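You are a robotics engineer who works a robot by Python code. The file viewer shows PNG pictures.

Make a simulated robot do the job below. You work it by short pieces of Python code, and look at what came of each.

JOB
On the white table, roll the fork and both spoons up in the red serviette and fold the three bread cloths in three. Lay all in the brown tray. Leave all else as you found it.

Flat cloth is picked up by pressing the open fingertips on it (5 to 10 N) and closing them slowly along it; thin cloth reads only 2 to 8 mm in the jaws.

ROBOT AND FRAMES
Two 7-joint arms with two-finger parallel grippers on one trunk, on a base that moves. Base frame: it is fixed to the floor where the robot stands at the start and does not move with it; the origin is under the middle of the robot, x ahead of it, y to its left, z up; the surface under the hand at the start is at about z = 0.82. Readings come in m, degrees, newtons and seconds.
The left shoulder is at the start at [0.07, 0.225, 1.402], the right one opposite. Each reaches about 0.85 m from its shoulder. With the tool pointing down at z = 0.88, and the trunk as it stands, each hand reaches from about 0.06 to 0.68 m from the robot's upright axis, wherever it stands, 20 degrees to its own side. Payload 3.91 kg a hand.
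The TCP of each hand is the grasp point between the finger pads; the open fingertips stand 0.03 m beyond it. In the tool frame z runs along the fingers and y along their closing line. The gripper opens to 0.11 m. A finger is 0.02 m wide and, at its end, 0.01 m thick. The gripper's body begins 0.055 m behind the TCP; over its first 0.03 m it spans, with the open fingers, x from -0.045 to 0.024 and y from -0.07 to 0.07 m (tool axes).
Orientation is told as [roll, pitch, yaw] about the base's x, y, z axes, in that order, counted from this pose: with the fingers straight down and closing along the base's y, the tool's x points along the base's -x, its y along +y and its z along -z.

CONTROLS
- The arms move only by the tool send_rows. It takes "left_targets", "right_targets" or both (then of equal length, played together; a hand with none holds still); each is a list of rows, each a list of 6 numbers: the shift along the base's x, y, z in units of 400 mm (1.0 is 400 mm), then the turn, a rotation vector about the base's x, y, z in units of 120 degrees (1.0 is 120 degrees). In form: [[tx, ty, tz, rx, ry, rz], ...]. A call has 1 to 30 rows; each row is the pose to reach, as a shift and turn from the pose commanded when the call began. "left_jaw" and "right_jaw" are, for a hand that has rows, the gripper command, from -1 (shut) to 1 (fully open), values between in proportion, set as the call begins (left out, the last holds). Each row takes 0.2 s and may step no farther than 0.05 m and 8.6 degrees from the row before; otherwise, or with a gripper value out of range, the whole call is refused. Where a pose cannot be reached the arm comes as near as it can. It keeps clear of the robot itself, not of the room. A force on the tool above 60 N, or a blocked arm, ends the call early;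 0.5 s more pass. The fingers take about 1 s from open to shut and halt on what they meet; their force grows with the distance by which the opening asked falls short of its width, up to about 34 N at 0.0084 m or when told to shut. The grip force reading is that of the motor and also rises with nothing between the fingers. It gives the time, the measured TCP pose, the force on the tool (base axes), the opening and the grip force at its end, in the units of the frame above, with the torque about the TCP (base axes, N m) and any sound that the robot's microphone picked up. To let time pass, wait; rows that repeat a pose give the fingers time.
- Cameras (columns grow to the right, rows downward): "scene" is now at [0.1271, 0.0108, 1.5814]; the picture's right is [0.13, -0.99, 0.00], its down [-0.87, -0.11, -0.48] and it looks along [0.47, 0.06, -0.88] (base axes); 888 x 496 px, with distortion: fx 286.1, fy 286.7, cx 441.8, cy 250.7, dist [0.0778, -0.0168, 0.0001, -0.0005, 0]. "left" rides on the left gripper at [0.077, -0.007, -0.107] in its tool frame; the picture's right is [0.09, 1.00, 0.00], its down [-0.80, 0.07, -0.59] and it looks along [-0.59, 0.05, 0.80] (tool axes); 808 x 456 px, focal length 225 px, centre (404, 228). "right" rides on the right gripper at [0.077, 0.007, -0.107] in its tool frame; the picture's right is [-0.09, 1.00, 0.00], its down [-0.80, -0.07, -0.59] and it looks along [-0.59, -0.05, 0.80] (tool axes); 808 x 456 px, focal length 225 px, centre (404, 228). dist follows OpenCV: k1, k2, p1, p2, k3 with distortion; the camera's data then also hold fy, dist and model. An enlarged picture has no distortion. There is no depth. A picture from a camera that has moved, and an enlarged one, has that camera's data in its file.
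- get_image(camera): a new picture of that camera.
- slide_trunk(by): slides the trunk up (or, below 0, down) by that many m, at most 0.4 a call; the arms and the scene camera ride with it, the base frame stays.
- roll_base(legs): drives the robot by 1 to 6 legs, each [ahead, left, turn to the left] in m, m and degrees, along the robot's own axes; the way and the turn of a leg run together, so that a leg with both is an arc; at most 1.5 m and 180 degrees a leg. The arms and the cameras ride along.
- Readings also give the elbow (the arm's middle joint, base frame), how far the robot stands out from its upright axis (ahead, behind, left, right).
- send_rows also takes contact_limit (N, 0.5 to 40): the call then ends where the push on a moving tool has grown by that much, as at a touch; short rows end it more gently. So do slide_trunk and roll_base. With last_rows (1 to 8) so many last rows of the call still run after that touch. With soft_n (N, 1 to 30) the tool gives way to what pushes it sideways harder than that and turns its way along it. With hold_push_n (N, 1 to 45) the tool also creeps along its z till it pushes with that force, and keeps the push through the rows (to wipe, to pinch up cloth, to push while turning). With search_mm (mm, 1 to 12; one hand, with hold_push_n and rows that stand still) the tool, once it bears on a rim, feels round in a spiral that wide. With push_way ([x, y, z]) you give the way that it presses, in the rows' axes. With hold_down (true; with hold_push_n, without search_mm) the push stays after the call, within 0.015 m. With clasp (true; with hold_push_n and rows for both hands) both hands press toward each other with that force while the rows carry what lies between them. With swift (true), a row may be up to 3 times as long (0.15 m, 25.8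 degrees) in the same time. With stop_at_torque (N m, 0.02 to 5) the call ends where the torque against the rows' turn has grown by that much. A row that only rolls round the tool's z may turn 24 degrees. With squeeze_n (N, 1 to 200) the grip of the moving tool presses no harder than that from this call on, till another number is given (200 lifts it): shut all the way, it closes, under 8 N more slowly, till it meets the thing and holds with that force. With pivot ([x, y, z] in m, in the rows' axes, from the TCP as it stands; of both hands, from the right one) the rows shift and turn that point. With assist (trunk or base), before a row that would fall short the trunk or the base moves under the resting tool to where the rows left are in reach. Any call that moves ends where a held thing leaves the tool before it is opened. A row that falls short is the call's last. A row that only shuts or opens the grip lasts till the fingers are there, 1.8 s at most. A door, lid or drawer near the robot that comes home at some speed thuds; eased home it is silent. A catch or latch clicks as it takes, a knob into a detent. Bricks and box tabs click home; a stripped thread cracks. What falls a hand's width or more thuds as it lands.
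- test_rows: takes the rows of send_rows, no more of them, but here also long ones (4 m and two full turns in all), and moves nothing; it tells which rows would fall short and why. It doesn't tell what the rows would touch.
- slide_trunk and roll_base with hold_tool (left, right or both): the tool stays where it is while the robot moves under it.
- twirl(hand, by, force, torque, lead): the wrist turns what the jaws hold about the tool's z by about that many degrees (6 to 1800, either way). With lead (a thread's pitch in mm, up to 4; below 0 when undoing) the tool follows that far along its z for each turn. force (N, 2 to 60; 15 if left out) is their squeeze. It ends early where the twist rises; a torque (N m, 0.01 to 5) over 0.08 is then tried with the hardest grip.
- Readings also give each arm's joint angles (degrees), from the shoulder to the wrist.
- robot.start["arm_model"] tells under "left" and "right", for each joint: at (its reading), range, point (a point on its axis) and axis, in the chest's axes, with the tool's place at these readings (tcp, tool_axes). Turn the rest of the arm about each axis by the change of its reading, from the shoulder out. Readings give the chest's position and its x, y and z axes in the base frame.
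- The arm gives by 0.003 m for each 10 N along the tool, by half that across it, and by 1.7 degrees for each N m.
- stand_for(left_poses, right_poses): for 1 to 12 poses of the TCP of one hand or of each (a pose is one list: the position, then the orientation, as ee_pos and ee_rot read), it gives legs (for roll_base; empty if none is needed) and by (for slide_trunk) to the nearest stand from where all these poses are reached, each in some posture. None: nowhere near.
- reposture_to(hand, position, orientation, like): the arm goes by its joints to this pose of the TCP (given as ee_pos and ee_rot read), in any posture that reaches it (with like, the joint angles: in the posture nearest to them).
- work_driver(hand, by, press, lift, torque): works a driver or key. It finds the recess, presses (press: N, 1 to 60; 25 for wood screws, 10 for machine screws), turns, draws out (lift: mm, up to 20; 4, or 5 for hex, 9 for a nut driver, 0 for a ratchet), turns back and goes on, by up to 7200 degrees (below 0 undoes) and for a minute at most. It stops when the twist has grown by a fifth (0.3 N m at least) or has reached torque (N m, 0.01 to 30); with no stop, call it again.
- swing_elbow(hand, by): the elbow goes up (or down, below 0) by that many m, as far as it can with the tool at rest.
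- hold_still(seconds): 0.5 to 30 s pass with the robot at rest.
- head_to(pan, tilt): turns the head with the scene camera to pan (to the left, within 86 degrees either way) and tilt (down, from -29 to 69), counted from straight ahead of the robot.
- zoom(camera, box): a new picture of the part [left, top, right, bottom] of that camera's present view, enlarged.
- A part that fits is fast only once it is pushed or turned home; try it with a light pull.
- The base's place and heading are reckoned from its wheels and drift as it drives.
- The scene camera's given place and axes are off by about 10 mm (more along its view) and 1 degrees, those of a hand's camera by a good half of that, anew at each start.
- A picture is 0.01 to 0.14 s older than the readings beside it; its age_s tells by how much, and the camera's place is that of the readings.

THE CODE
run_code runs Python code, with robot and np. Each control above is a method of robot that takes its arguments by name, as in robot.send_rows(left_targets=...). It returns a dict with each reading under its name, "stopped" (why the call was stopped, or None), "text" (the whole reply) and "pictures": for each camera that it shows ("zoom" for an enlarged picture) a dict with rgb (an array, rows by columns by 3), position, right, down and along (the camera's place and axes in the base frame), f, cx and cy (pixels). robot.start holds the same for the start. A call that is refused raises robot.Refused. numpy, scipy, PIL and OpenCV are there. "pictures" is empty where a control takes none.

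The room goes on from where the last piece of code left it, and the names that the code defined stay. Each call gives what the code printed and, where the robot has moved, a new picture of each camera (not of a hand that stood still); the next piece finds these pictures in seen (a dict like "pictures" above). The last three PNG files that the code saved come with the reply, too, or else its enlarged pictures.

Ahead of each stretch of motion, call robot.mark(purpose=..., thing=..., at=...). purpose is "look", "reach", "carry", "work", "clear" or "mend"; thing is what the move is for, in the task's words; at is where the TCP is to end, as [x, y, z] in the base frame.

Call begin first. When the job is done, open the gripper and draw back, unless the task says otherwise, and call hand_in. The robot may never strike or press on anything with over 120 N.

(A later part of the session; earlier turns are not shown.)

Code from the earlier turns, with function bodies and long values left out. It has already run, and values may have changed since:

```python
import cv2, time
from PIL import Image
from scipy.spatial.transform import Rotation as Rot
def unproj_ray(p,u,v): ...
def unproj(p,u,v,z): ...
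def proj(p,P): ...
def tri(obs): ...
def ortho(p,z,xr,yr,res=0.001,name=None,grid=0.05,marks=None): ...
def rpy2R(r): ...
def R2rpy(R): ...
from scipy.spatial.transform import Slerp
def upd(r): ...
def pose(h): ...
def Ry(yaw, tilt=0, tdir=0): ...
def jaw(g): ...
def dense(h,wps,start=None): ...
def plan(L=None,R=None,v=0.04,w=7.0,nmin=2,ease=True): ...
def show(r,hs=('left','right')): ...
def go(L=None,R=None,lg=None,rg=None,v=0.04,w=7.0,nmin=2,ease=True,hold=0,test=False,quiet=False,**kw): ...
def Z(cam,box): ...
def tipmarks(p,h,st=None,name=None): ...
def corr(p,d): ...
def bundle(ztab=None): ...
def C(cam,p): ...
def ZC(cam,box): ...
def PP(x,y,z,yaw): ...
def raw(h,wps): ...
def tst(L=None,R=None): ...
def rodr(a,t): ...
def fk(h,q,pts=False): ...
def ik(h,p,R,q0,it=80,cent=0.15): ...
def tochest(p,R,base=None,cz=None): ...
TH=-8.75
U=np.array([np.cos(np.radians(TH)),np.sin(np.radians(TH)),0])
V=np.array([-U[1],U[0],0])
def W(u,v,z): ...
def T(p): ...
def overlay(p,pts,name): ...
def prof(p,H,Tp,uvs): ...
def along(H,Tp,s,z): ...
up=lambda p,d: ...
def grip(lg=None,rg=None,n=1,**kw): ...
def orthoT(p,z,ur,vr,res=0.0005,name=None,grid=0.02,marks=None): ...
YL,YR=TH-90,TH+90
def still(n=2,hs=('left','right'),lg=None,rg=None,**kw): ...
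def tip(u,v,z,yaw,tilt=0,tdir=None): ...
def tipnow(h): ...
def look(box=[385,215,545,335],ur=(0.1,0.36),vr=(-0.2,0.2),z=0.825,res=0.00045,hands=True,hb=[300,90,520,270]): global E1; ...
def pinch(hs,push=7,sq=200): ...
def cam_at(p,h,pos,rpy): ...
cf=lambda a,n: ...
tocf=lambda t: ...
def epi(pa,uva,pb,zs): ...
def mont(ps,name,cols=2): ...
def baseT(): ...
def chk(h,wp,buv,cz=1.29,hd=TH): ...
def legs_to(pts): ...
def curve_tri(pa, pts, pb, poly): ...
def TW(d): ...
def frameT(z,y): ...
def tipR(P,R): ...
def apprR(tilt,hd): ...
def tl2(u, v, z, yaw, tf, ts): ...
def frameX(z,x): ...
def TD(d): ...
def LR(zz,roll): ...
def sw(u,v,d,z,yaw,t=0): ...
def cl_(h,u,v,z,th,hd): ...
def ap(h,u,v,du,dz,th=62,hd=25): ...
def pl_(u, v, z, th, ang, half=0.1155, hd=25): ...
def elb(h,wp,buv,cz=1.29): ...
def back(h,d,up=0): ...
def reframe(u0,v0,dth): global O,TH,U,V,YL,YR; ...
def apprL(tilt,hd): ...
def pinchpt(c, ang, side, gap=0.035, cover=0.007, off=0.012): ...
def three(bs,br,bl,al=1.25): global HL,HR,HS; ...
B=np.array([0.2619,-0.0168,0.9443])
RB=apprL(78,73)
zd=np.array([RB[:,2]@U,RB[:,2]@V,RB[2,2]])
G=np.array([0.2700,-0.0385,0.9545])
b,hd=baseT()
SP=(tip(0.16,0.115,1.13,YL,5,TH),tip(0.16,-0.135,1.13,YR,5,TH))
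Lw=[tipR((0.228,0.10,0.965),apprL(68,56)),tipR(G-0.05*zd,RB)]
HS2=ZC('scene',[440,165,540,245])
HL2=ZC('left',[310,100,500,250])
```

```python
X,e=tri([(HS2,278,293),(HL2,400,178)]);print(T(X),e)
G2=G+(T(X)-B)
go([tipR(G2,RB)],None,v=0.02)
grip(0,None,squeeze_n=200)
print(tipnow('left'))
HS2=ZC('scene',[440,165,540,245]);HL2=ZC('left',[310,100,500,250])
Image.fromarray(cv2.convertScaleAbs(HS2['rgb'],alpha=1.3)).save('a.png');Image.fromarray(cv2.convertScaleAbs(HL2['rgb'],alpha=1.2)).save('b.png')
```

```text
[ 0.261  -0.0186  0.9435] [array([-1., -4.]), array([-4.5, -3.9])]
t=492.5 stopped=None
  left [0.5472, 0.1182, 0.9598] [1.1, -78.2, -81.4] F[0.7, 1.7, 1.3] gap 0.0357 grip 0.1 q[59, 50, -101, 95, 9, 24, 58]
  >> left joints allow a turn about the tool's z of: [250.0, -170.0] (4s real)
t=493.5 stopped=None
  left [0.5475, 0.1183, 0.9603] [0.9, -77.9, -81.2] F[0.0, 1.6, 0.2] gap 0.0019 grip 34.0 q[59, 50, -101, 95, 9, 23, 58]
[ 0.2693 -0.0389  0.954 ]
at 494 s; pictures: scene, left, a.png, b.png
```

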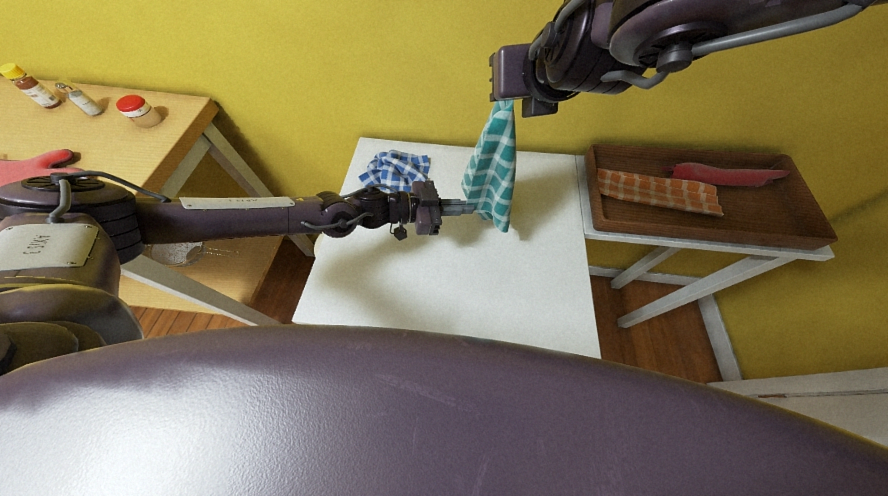

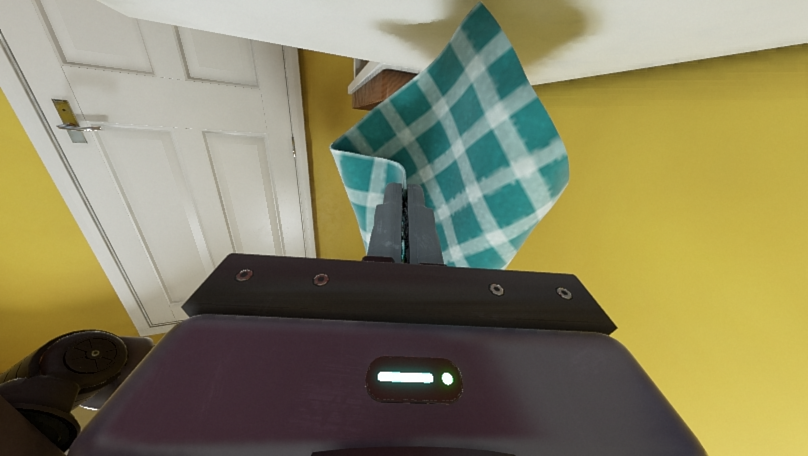

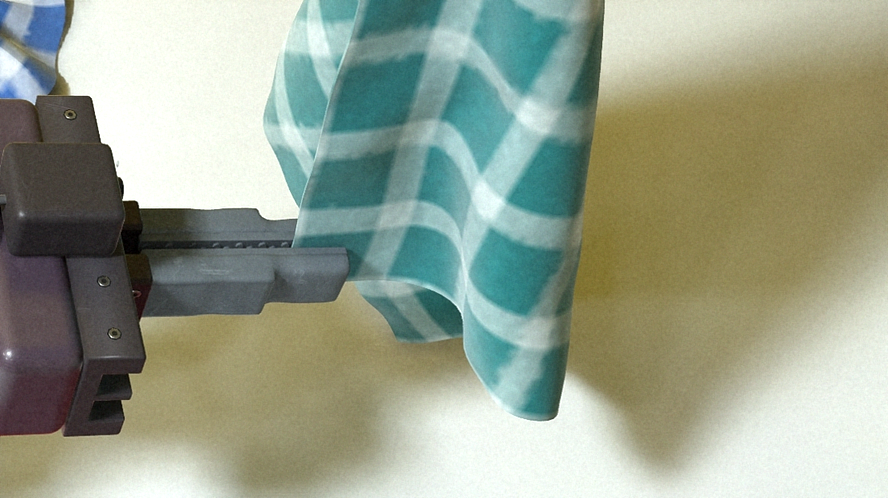

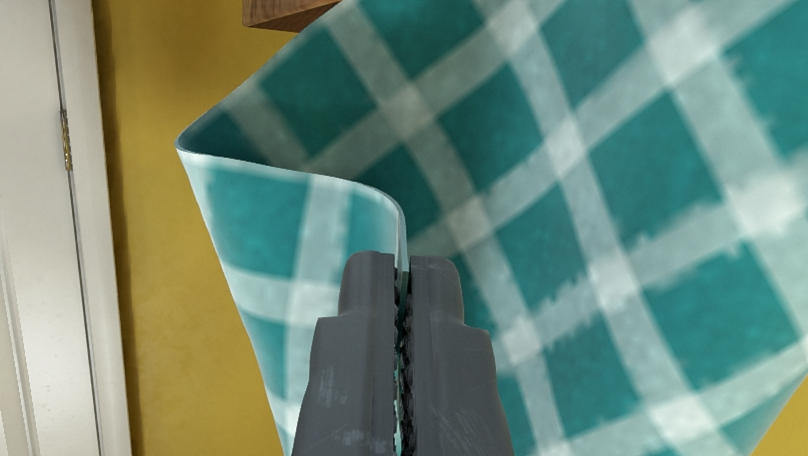

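```python
def sl(Ra,Rb,t): return Slerp([0,1],Rot.from_matrix([Ra,Rb]))(t).as_matrix()
def spread(Lend,Rend,RL,RR,n=4,d=0.245,lift=0.0):
    l0,r0=tipnow('left'),tipnow('right');l1,r1=np.array(Lend),np.array(Rend)
    RL0,RR0=pose('left')[1],pose('right')[1]
    a,b=l0-r0,l1-r1;La=[];Ra=[]
    om=np.arccos(a@b/np.linalg.norm(a)/np.linalg.norm(b))
    for t in np.linspace(0,1,n+1)[1:]:
        w=np.sin((1-t)*om)*a/np.linalg.norm(a)+np.sin(t*om)*b/np.linalg.norm(b);w/=np.linalg.norm(w)
        dd=d if t<1 else np.linalg.norm(b)
        m=(1-t)*(l0+r0)/2+t*(l1+r1)/2+[0,0,lift*np.sin(np.pi*t)]
        La.append(tipR(m+w*dd/2,sl(RL0,RL,t)));Ra.append(tipR(m-w*dd/2,sl(RR0,RR,t)))
    return La,Ra
for tl_,u_ in ((-20,0.04),(-15,0.045),(-25,0.035)):
    La,Ra=spread((u_,0.10,1.122),(u_,-0.152,1.102),Ry(YL,tl_,TH),Ry(YR,tl_,TH),lift=0.01)
    t_=go(La,Ra,v=0.035,w=8,test=True)
```

```text
17 rows: every row is in reach
16 rows: every row is in reach
17 rows: every row is in reach
at 494 s; pictures: scene
```

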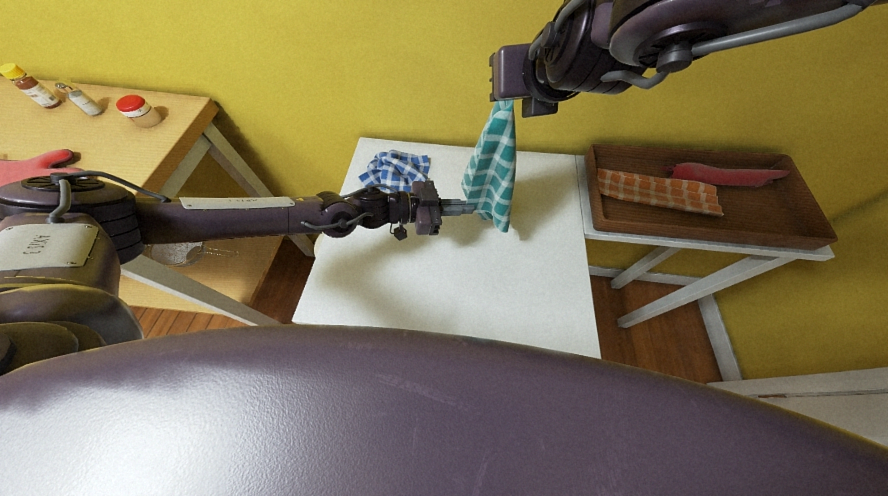

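```python
La,Ra=spread((0.045,0.10,1.122),(0.045,-0.154,1.102),Ry(YL,-15,TH),Ry(YR,-15,TH),lift=0.01)
robot.mark(purpose='work',thing='teal bread cloth',at=La[-1][0].tolist())
go(La,Ra,v=0.035,w=8)
print(tipnow('left'),tipnow('right'))
time.sleep(0.8)
three([330,190,640,380],[230,0,580,270],[230,0,580,270],al=1.15)
```

```text
t=497.9 stopped=None
  left [0.356, 0.2545, 1.15] [-15.1, -0.2, -97.6] F[2.8, 2.5, 1.2] gap 0.0019 grip 34.4 q[130, 42, -106, 132, -79, 44, 89]
  right [0.3222, 0.0036, 1.1317] [14.7, 0.2, 82.5] F[0.2, 1.8, 1.8] gap 0.0027 grip 33.9 q[136, 36, -116, 133, -67, 43, 94]
  >> left joints allow a turn about the tool's z of: [260.0, -80.0] | right joints allow a turn about the tool's z of: [80.0, -270.0] (15s real)
[0.0448 0.0985 1.121 ] [ 0.0449 -0.1546  1.1027]
at 499 s; pictures: scene, right, left, a.png, b.png, c.png
```

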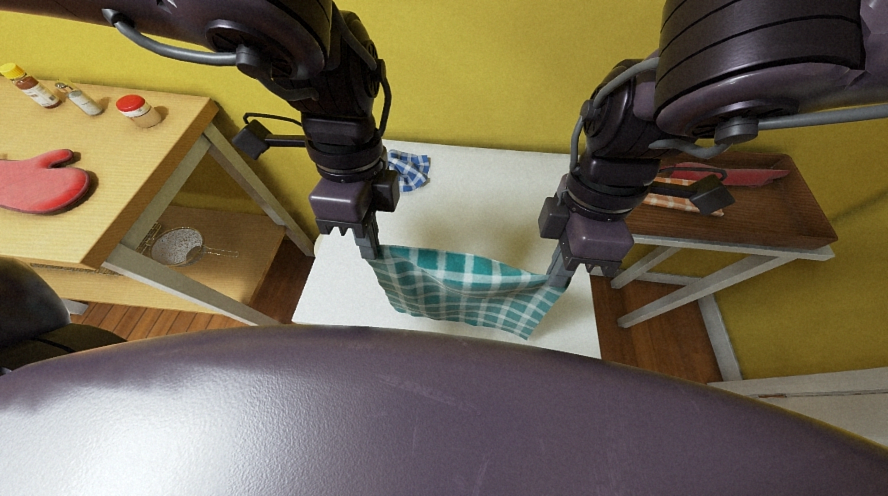

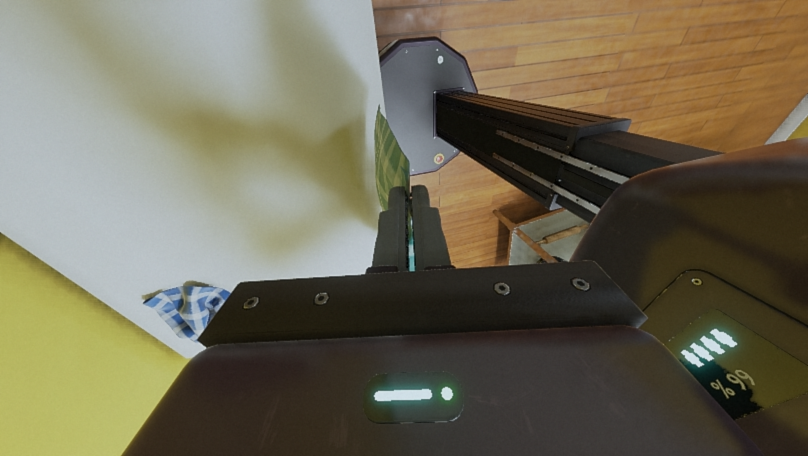

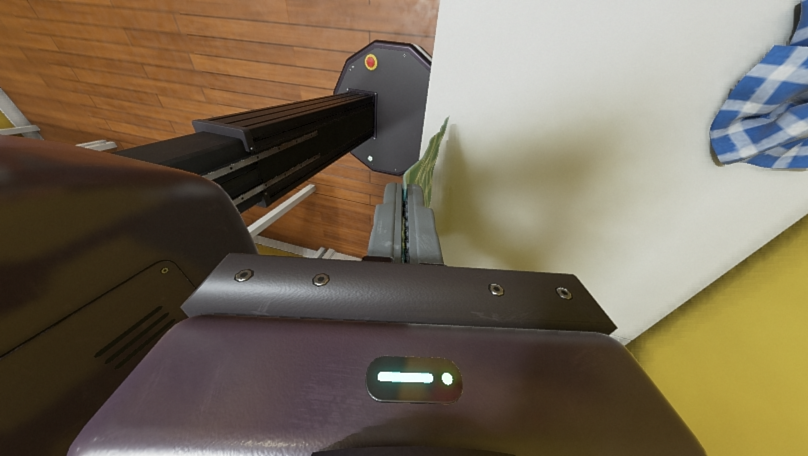

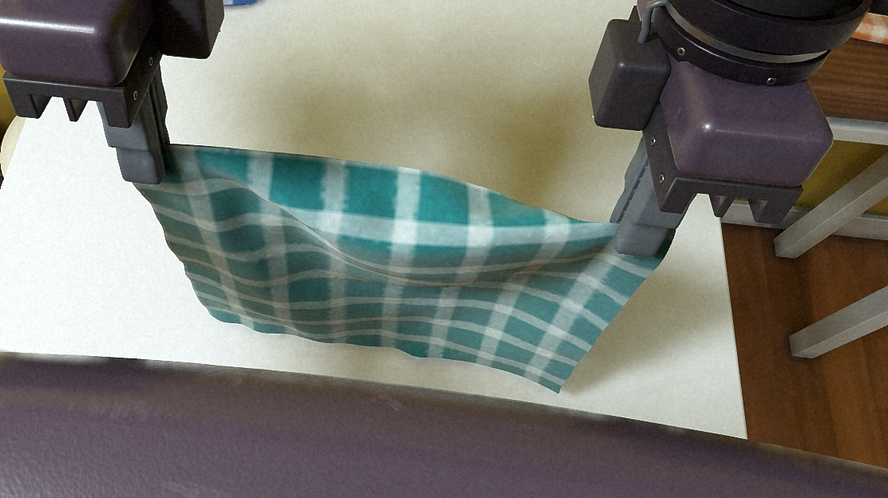

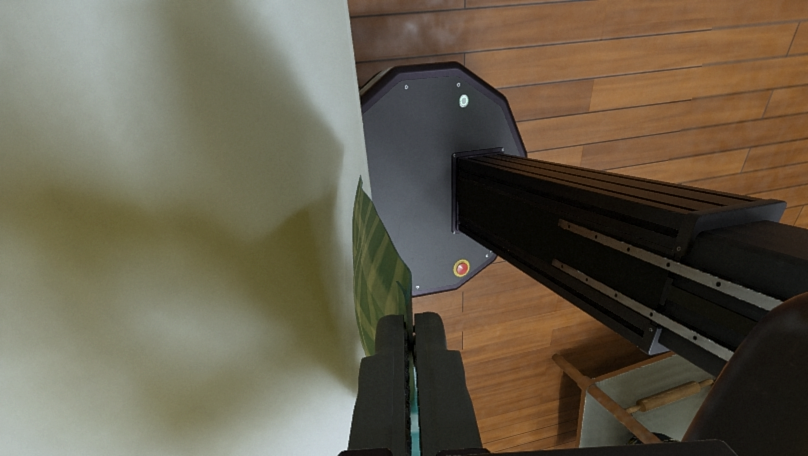

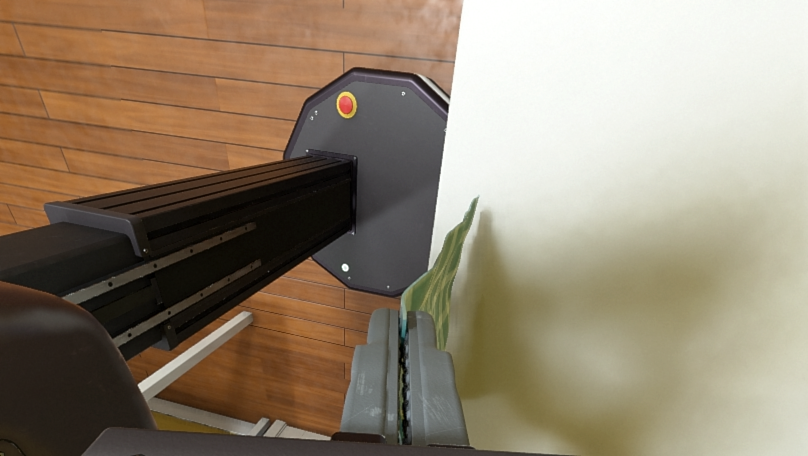

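```python
def pairs(rows,vc,du=0.022):
    # rows: (u_left,z_left,half width,tilt,share of the right hand's lag that is horizontal)
    La=[tip(u,vc+hw,z,YL,t,TH) for u,z,hw,t,f in rows]
    Ra=[tip(u-du*f,vc-hw,z-du*(1-f),YR,t,TH) for u,z,hw,t,f in rows]
    return La,Ra
vc=-0.028
La,Ra=pairs([(0.068,1.10,0.128,-14,0.1),(0.11,1.055,0.13,-11,0.2),(0.19,0.975,0.131,-7,0.4),(0.26,0.905,0.131,-3,0.7),(0.305,0.868,0.131,0,0.9)],vc)
t_=go(La,Ra,v=0.03,w=8,test=True)
if 'every row' in t_['text']:
    robot.mark(purpose='work',thing='teal bread cloth',at=La[-1][0].tolist())
    go(La,Ra,v=0.03,w=8)
    print(tipnow('left'),tipnow('right'))
    look([370,190,580,350],(0.0,0.36),(-0.22,0.16),z=0.822,res=0.00045,hb=[250,60,570,270])
```

```text
13 rows: every row is in reach
t=503.0 stopped=None
  left [0.6069, 0.2251, 0.8984] [-0.3, 0.2, -97.5] F[0.1, 1.9, 1.3] gap 0.0019 grip 34.0 q[95, 19, -126, 76, -58, 13, 59]
  right [0.552, -0.0305, 0.8949] [0.1, 0.1, 82.4] F[0.9, 0.3, 1.4] gap 0.0027 grip 33.8 q[95, 19, -125, 80, -58, 10, 62]
  >> left joints allow a turn about the tool's z of: [240.0, -130.0] | right joints allow a turn about the tool's z of: [130.0, -240.0] (13s real)
[0.3051 0.103  0.8684] [ 0.2848 -0.1578  0.8649]
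at 503 s; pictures: scene, right, left, o1.png, a.png, b.png
```

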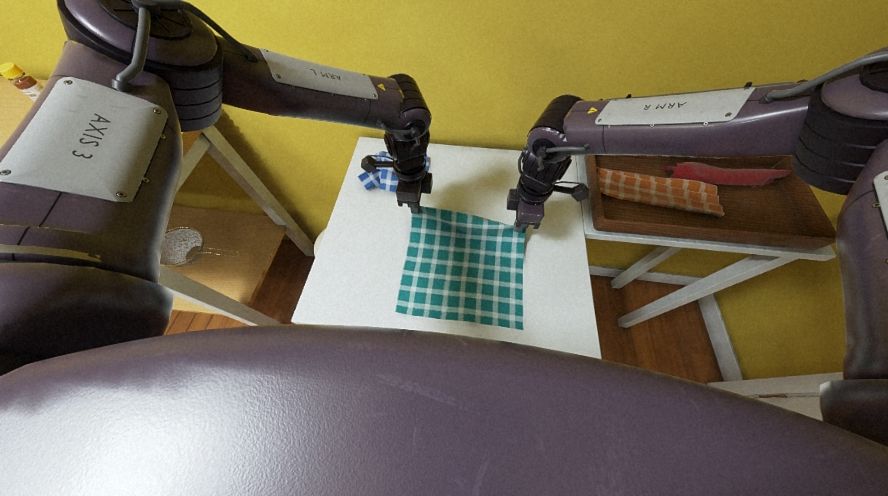

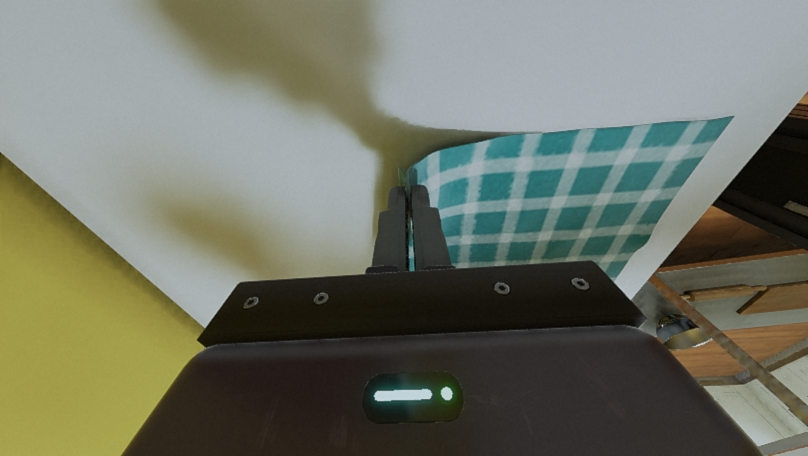

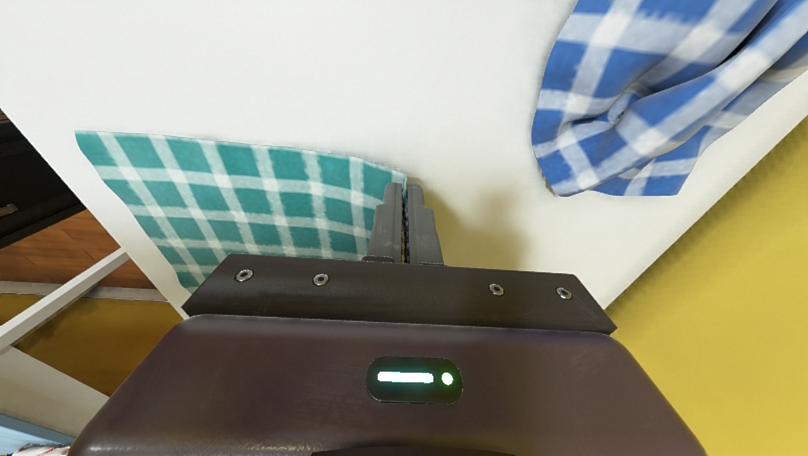

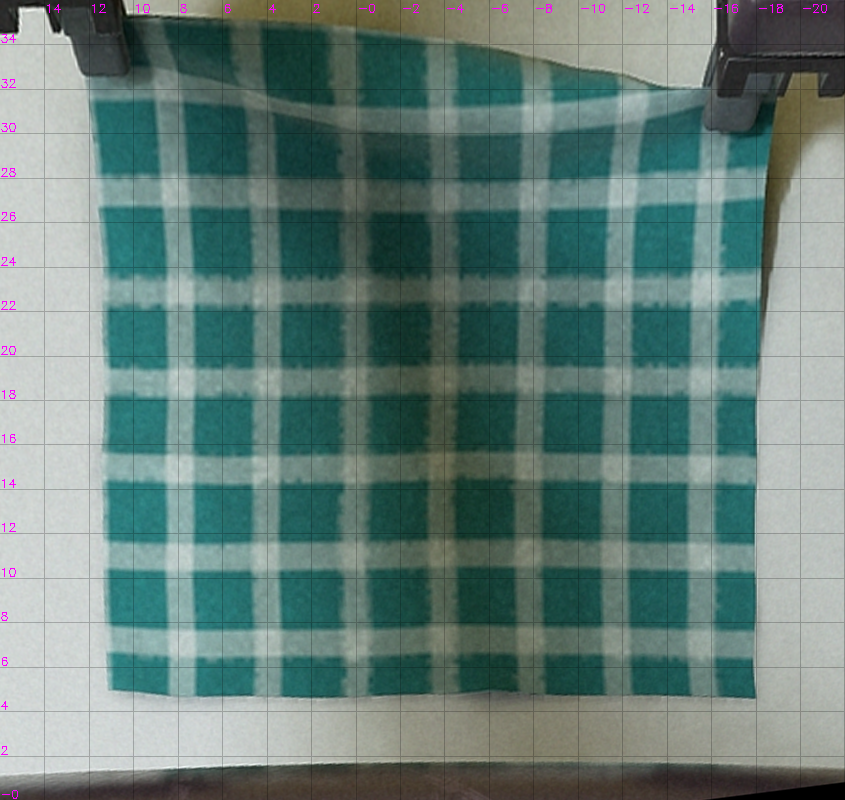

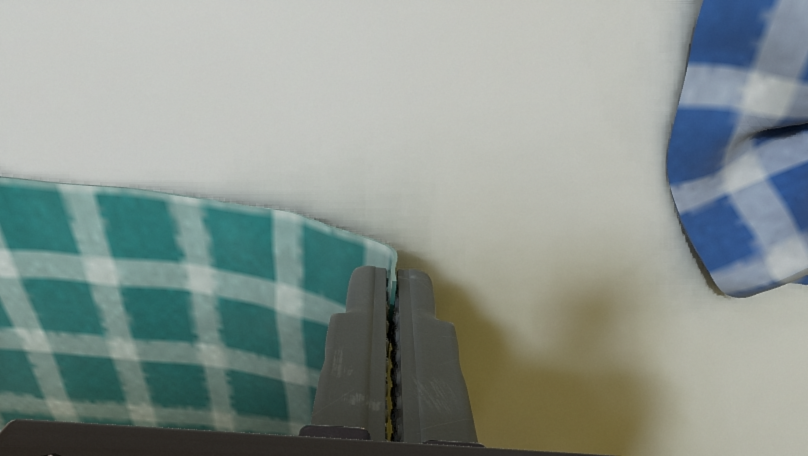

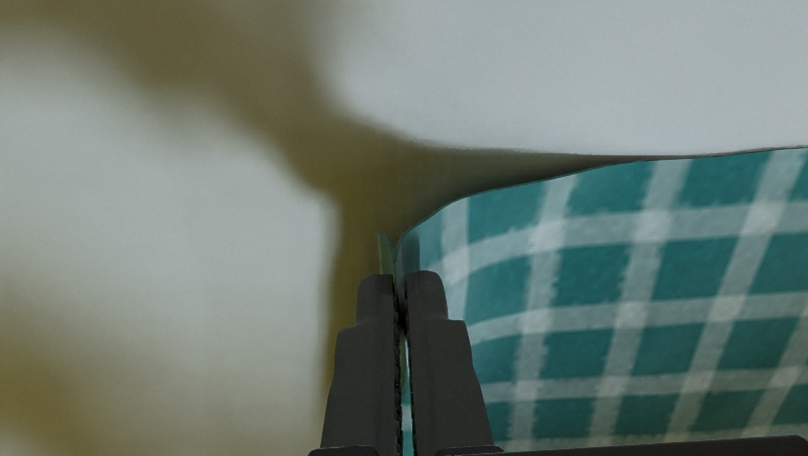

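```python
vl,vr=0.1035,-0.159
La=[tip(u,vl,z,YL) for u,z in ((0.275,0.888),(0.24,0.892),(0.205,0.875),(0.181,0.853),(0.171,0.839))]
Ra=[tip(u,vr,z,YR) for u,z in ((0.265,0.871),(0.24,0.873),(0.215,0.863),(0.198,0.849),(0.191,0.839))]
t_=go(La,Ra,v=0.02,test=True)
if 'every row' in t_['text']:
    robot.mark(purpose='work',thing='teal bread cloth',at=La[-1][0].tolist())
    go(La,Ra,v=0.02)
    print(tipnow('left'),tipnow('right'))
    look([370,200,580,350],(0.02,0.30),(-0.22,0.16),z=0.825,res=0.00045,hb=[290,90,530,260])
```

```text
9 rows: every row is in reach
t=505.5 stopped=None
  left [0.4732, 0.2444, 0.8691] [0.2, -0.2, -98.0] F[2.3, 1.1, 1.5] gap 0.0019 grip 34.3 q[91, 32, -123, 105, -58, -8, 70]
  right [0.4586, -0.0197, 0.869] [0.1, 0.0, 82.4] F[2.3, 1.8, 1.6] gap 0.0027 grip 34.1 q[93, 26, -126, 99, -56, -3, 71]
  >> left joints allow a turn about the tool's z of: [250.0, -110.0] | right joints allow a turn about the tool's z of: [110.0, -250.0] (9s real)
[0.1702 0.1041 0.8391] [ 0.1908 -0.1595  0.839 ]
at 505 s; pictures: scene, right, left, o1.png, a.png, b.png
```

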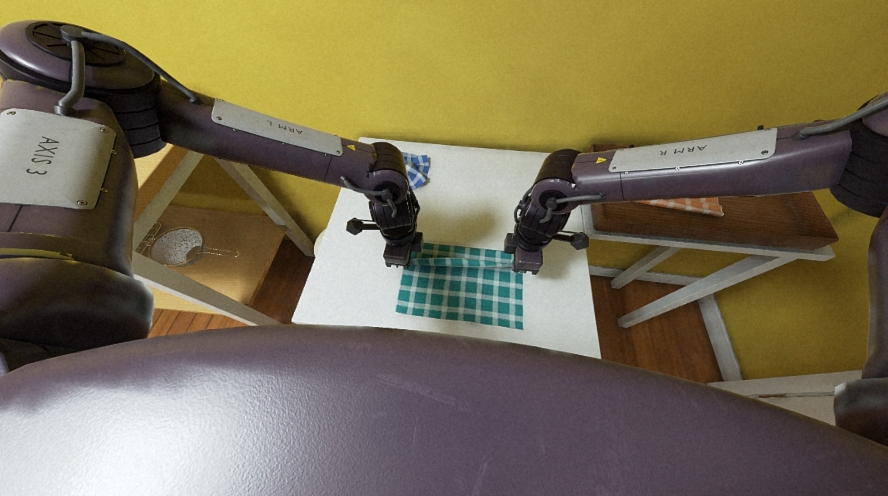

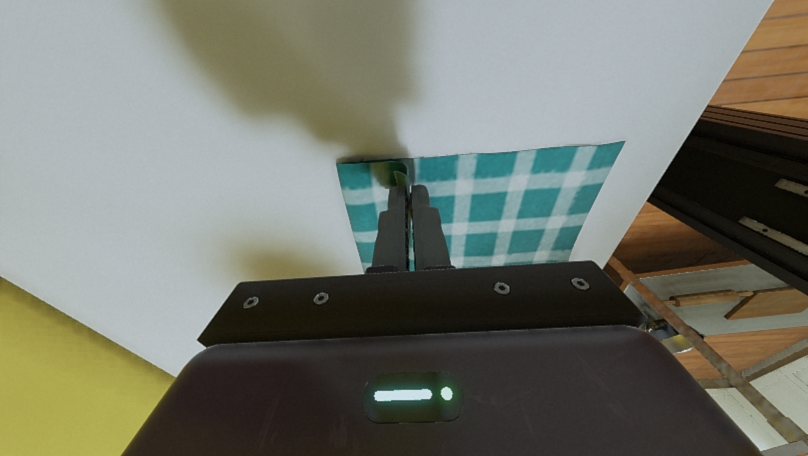

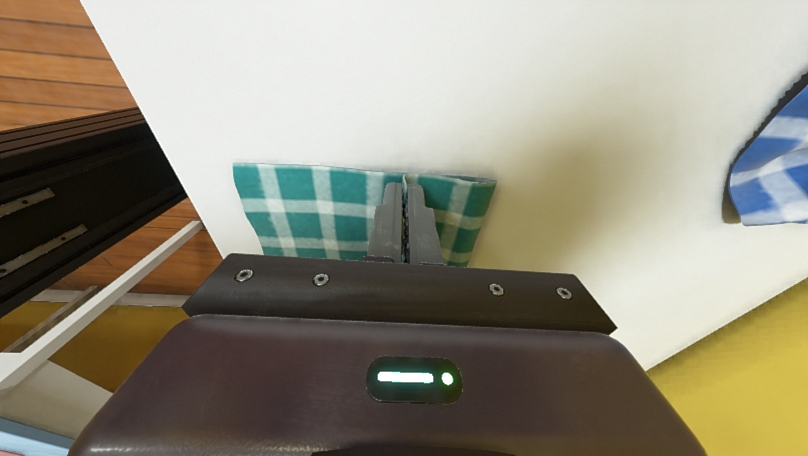

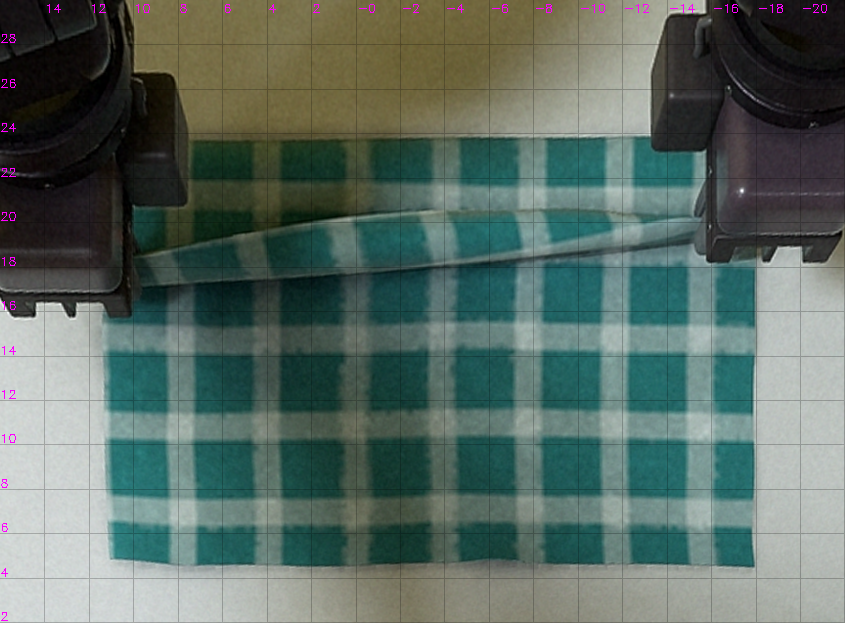

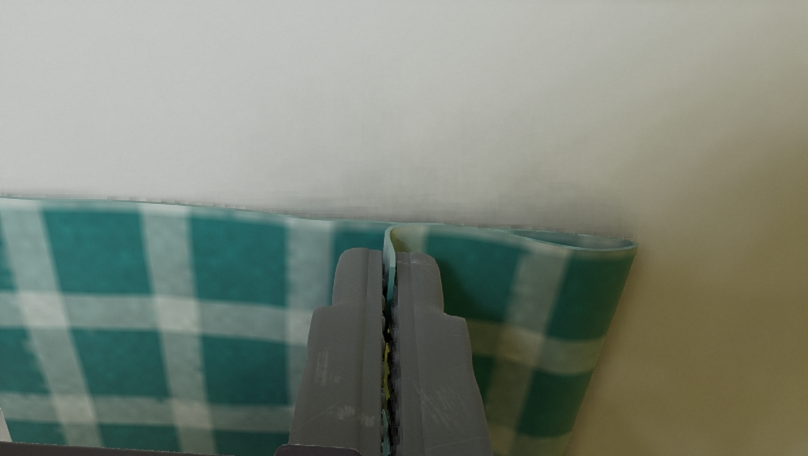

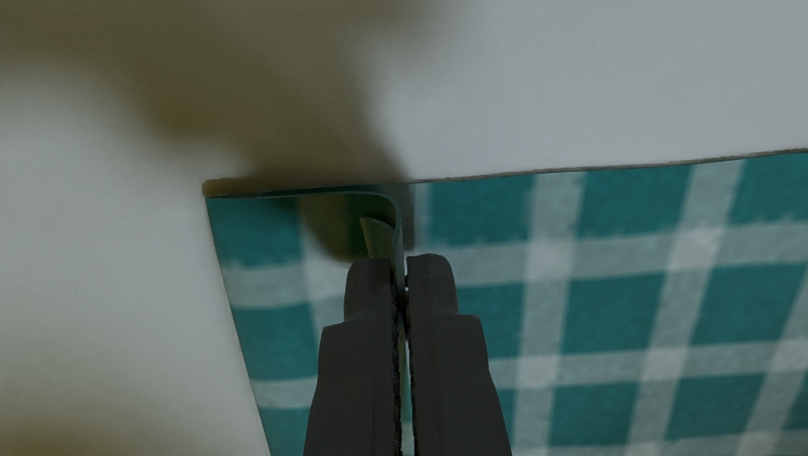

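```python
grip(0.046,0.05)
look([370,200,580,350],(0.02,0.30),(-0.22,0.16),z=0.825,res=0.00045,hb=[290,90,530,260])
for n in 'ab': Image.fromarray(cv2.convertScaleAbs(np.array(Image.open(n+'.png')),alpha=1.6 if n=='b' else 1.2)).save(n+'.png')
```

```text
t=506.5 stopped=None
  left [0.4732, 0.2443, 0.8687] [0.0, -0.2, -97.9] F[1.9, 1.8, 0.6] gap 0.0464 grip 0.1 q[91, 32, -123, 104, -58, -7, 70]
  right [0.459, -0.02, 0.869] [0.3, -0.4, 82.2] F[1.2, 1.2, 0.8] gap 0.0498 grip 0.2 q[93, 26, -126, 99, -55, -2, 71]
at 507 s; pictures: scene, right, left, o1.png, a.png, b.png
```

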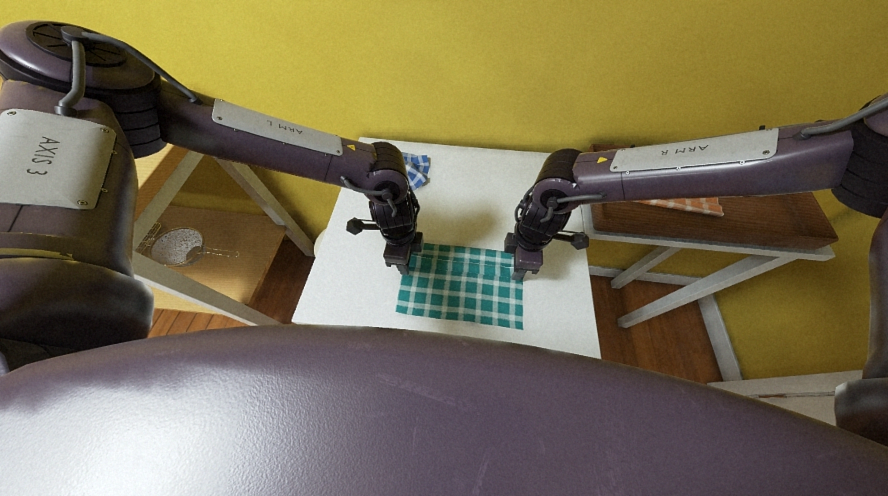

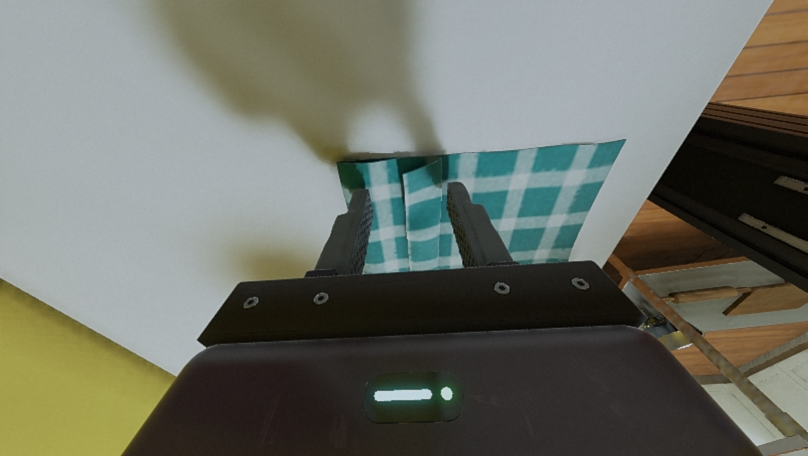

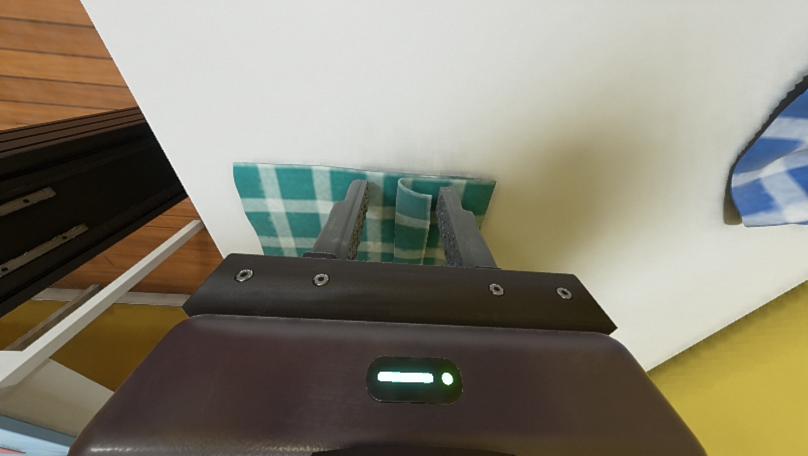

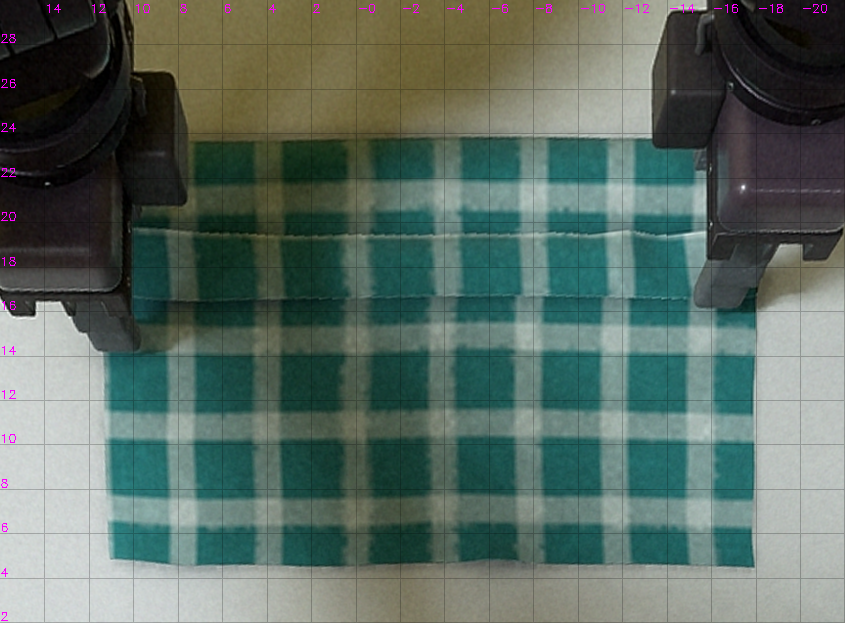

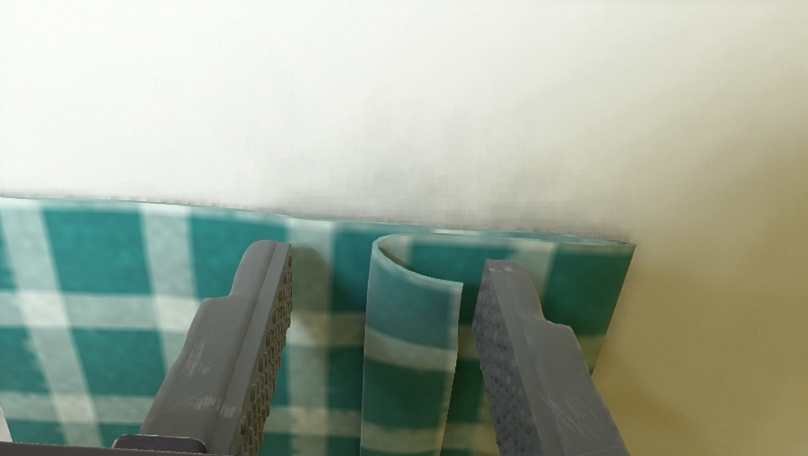

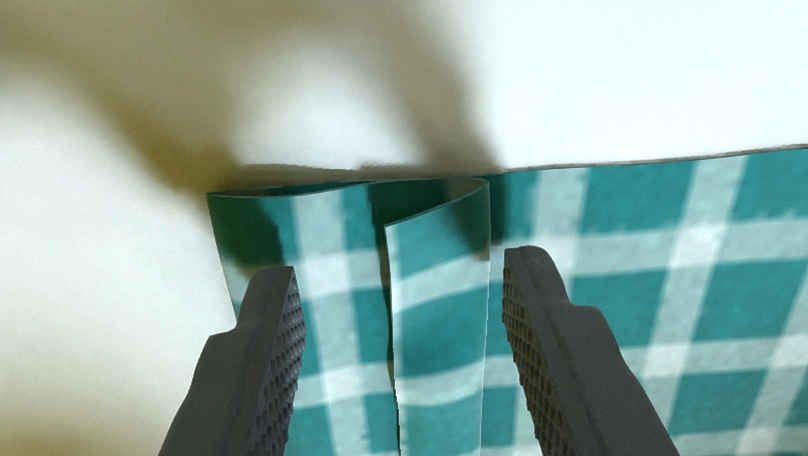

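```python
La=[tip(u,vl-0.002,z,YL) for u,z in ((0.170,0.831),(0.162,0.8262),(0.135,0.826),(0.112,0.8265),(0.095,0.835))]
Ra=[tip(u,vr-0.002,z,YR) for u,z in ((0.177,0.834),(0.162,0.8262),(0.133,0.826),(0.110,0.8265),(0.093,0.835))]
robot.mark(purpose='work',thing='teal bread cloth',at=La[-1][0].tolist())
go(La,Ra,v=0.01)
print(tipnow('left'),tipnow('right'))
def look2(box=[370,200,580,350],ur=(0.02,0.30),vr=(-0.22,0.16),z=0.824,hb=[290,90,530,260],al=(1.1,1.5)):
    global EL,ER
    look(box,ur,vr,z=z,res=0.00045,hands=False)
    EL=ZC('left',hb);ER=ZC('right',hb)
    Image.fromarray(cv2.convertScaleAbs(EL['rgb'],alpha=al[0])).save('a.png');Image.fromarray(cv2.convertScaleAbs(ER['rgb'],alpha=al[1])).save('b.png')
look2()
```

```text
t=509.4 stopped=None
  left [0.3993, 0.252, 0.8653] [0.2, 0.1, -97.5] F[1.0, 2.6, 1.0] gap 0.0464 grip 0.1 q[89, 35, -125, 117, -58, -16, 79]
  right [0.3621, -0.0077, 0.8655] [-0.2, 0.0, 82.2] F[1.1, 0.0, 1.1] gap 0.0498 grip 0.1 q[89, 32, -124, 116, -58, -16, 80]
  >> left joints allow a turn about the tool's z of: [260.0, -100.0] | right joints allow a turn about the tool's z of: [100.0, -260.0] (8s real)
[0.096  0.102  0.8353] [ 0.0937 -0.1604  0.8355]
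at 509 s; pictures: scene, right, left, o1.png, a.png, b.png
```

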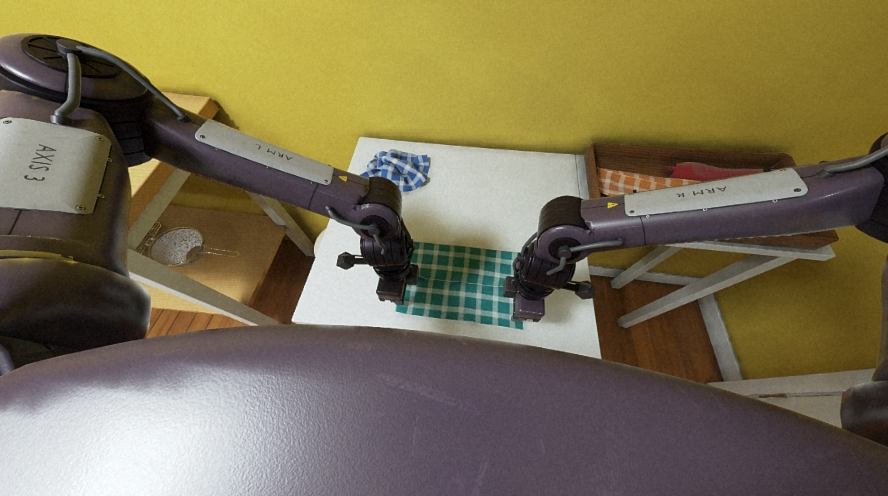

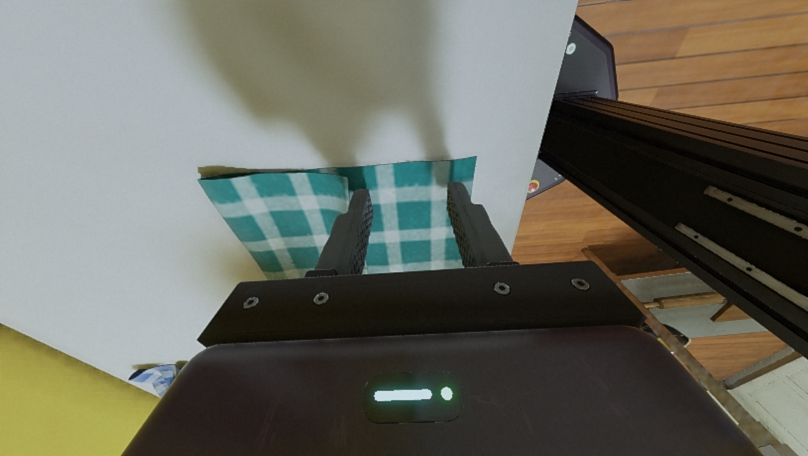

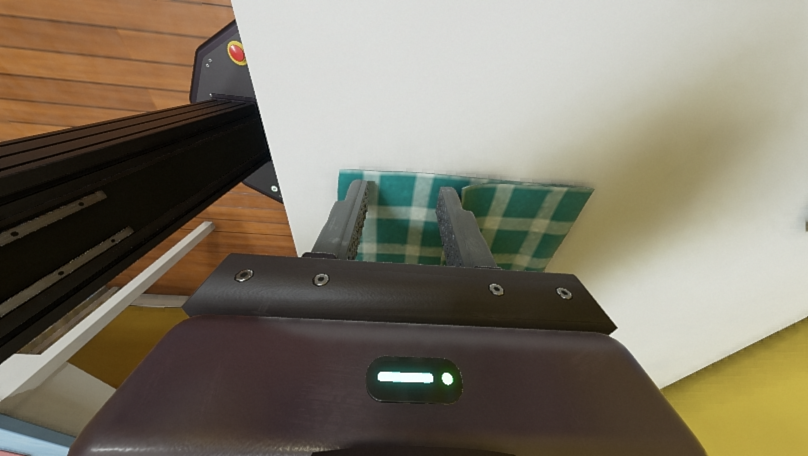

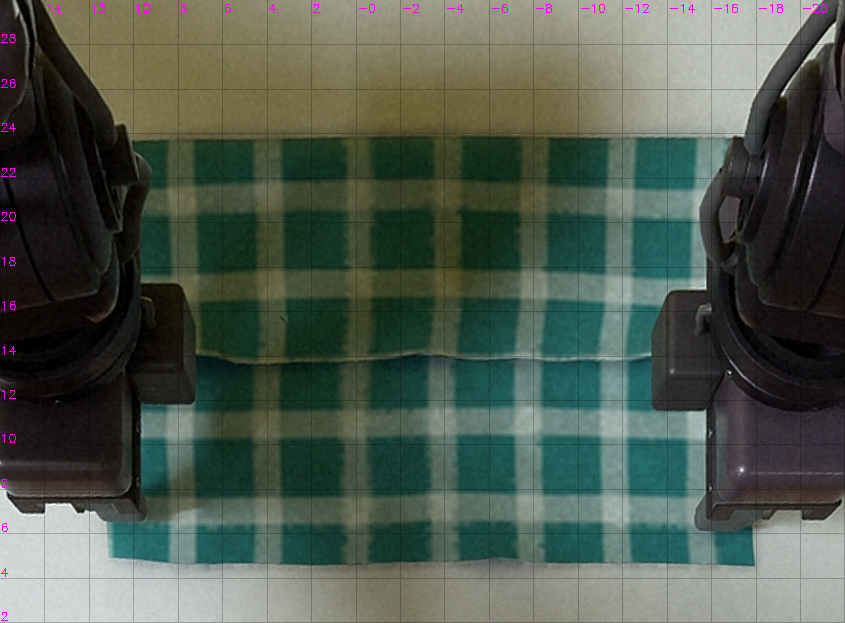

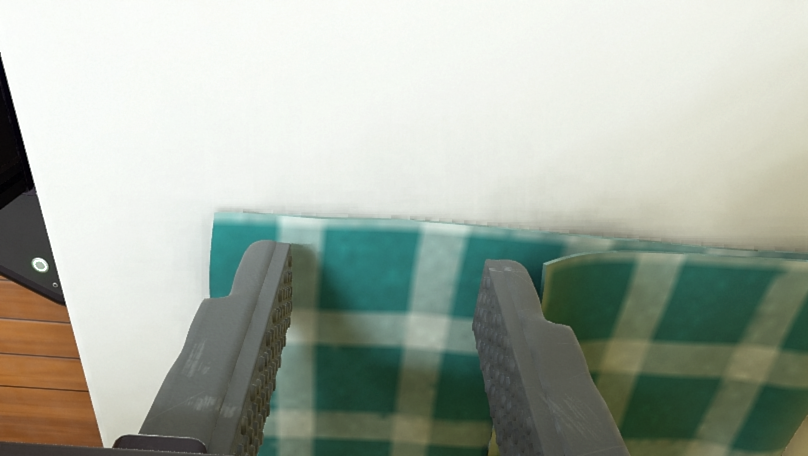

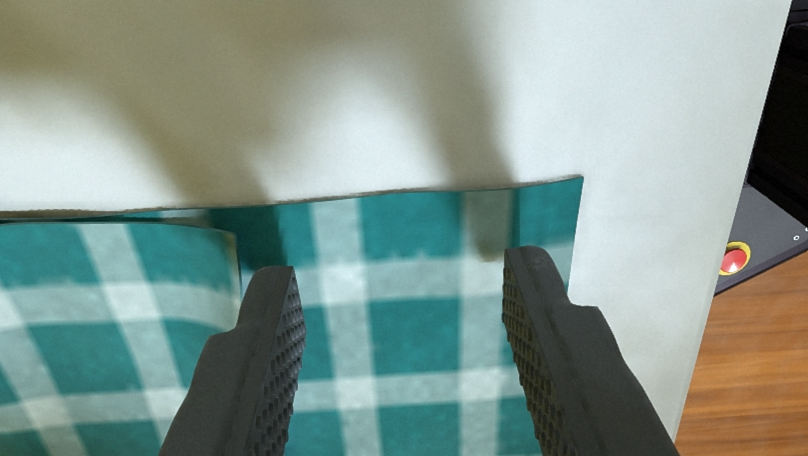

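```python
print(T(unproj(EL,216,209,0.822)),T(unproj(EL,440,222,0.822)),T(unproj(EL,209,290,0.822)))
print(T(unproj(ER,583,176,0.822)),T(unproj(ER,340,198,0.822)),T(unproj(ER,570,290,0.822)))
a=orthoT(EL,0.822,(0.03,0.25),(0.04,0.14),res=0.00035,grid=0.01);b=orthoT(ER,0.822,(0.03,0.25),(-0.21,-0.11),res=0.00035,grid=0.01)
Image.fromarray(np.hstack([a,cv2.convertScaleAbs(b,alpha=1.5)])).save('o1.png')
```

```text
[0.0504 0.1137 0.822 ] [0.1082 0.1154 0.822 ] [0.0467 0.0897 0.822 ]
[ 0.0478 -0.1814  0.822 ] [ 0.1076 -0.181   0.822 ] [ 0.048  -0.1497  0.822 ]
at 509 s; pictures: o1.png
```

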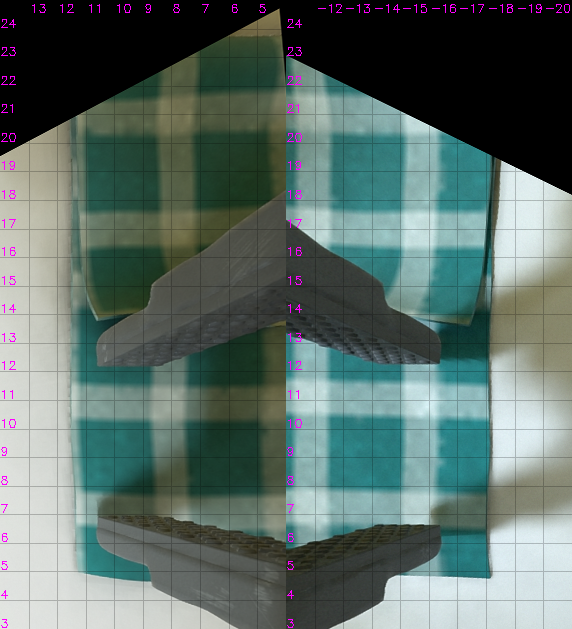

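```python
La=[tip(0.081,0.1015,0.834,YL),tip(0.074,0.1015,0.829,YL),tip(0.074,0.1015,0.8235,YL)]
Ra=[tip(0.080,-0.167,0.834,YR),tip(0.0735,-0.169,0.829,YR),tip(0.0735,-0.169,0.8235,YR)]
robot.mark(purpose='reach',thing='teal bread cloth',at=La[-1][0].tolist())
go(La,Ra,lg=0.035,rg=0.035,v=0.008,hold=1)
print(tipnow('left'),tipnow('right'))
pinch(('left','right'))
print(tipnow('left'),tipnow('right'))
look2()
```

```text
t=510.7 stopped=None
  left [0.3775, 0.2539, 0.8537] [0.0, 0.0, -97.9] F[-0.1, 2.1, 1.0] gap 0.0353 grip 0.0 q[87, 35, -126, 119, -57, -20, 79]
  right [0.3405, -0.014, 0.8534] [-0.1, 0.0, 82.2] F[2.1, 2.0, 0.3] gap 0.0346 grip 0.1 q[87, 34, -126, 119, -57, -20, 79]
  >> left joints allow a turn about the tool's z of: [260.0, -100.0] | right joints allow a turn about the tool's z of: [100.0, -260.0] (2s real)
[0.074  0.1009 0.8237] [ 0.0731 -0.1695  0.8234]
t=511.5 stopped=None
  left [0.377, 0.2536, 0.8519] [0.1, 0.0, -98.0] F[0.1, 3.4, 5.9] gap 0.0353 grip 0.0 q[86, 34, -126, 118, -57, -20, 79]
  right [0.3403, -0.0139, 0.8519] [-0.2, 0.0, 82.3] F[-0.9, 0.2, 9.0] gap 0.0346 grip 0.3 q[87, 34, -126, 118, -57, -20, 79]
t=516.7 stopped=None
  left [0.3774, 0.254, 0.8519] [0.0, 0.1, -97.7] F[1.2, 1.0, 8.1] gap 0.0023 grip 34.5 q[86, 35, -126, 118, -57, -20, 79]
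  right [0.3407, -0.0133, 0.8522] [-0.3, -0.3, 82.5] F[0.9, 2.3, 6.8] gap 0.0027 grip 7.6 q[87, 34, -126, 118, -56, -20, 79]
[0.0739 0.101  0.8219] [ 0.0733 -0.1687  0.8222]
at 517 s; pictures: scene, right, left, o1.png, a.png, b.png
```

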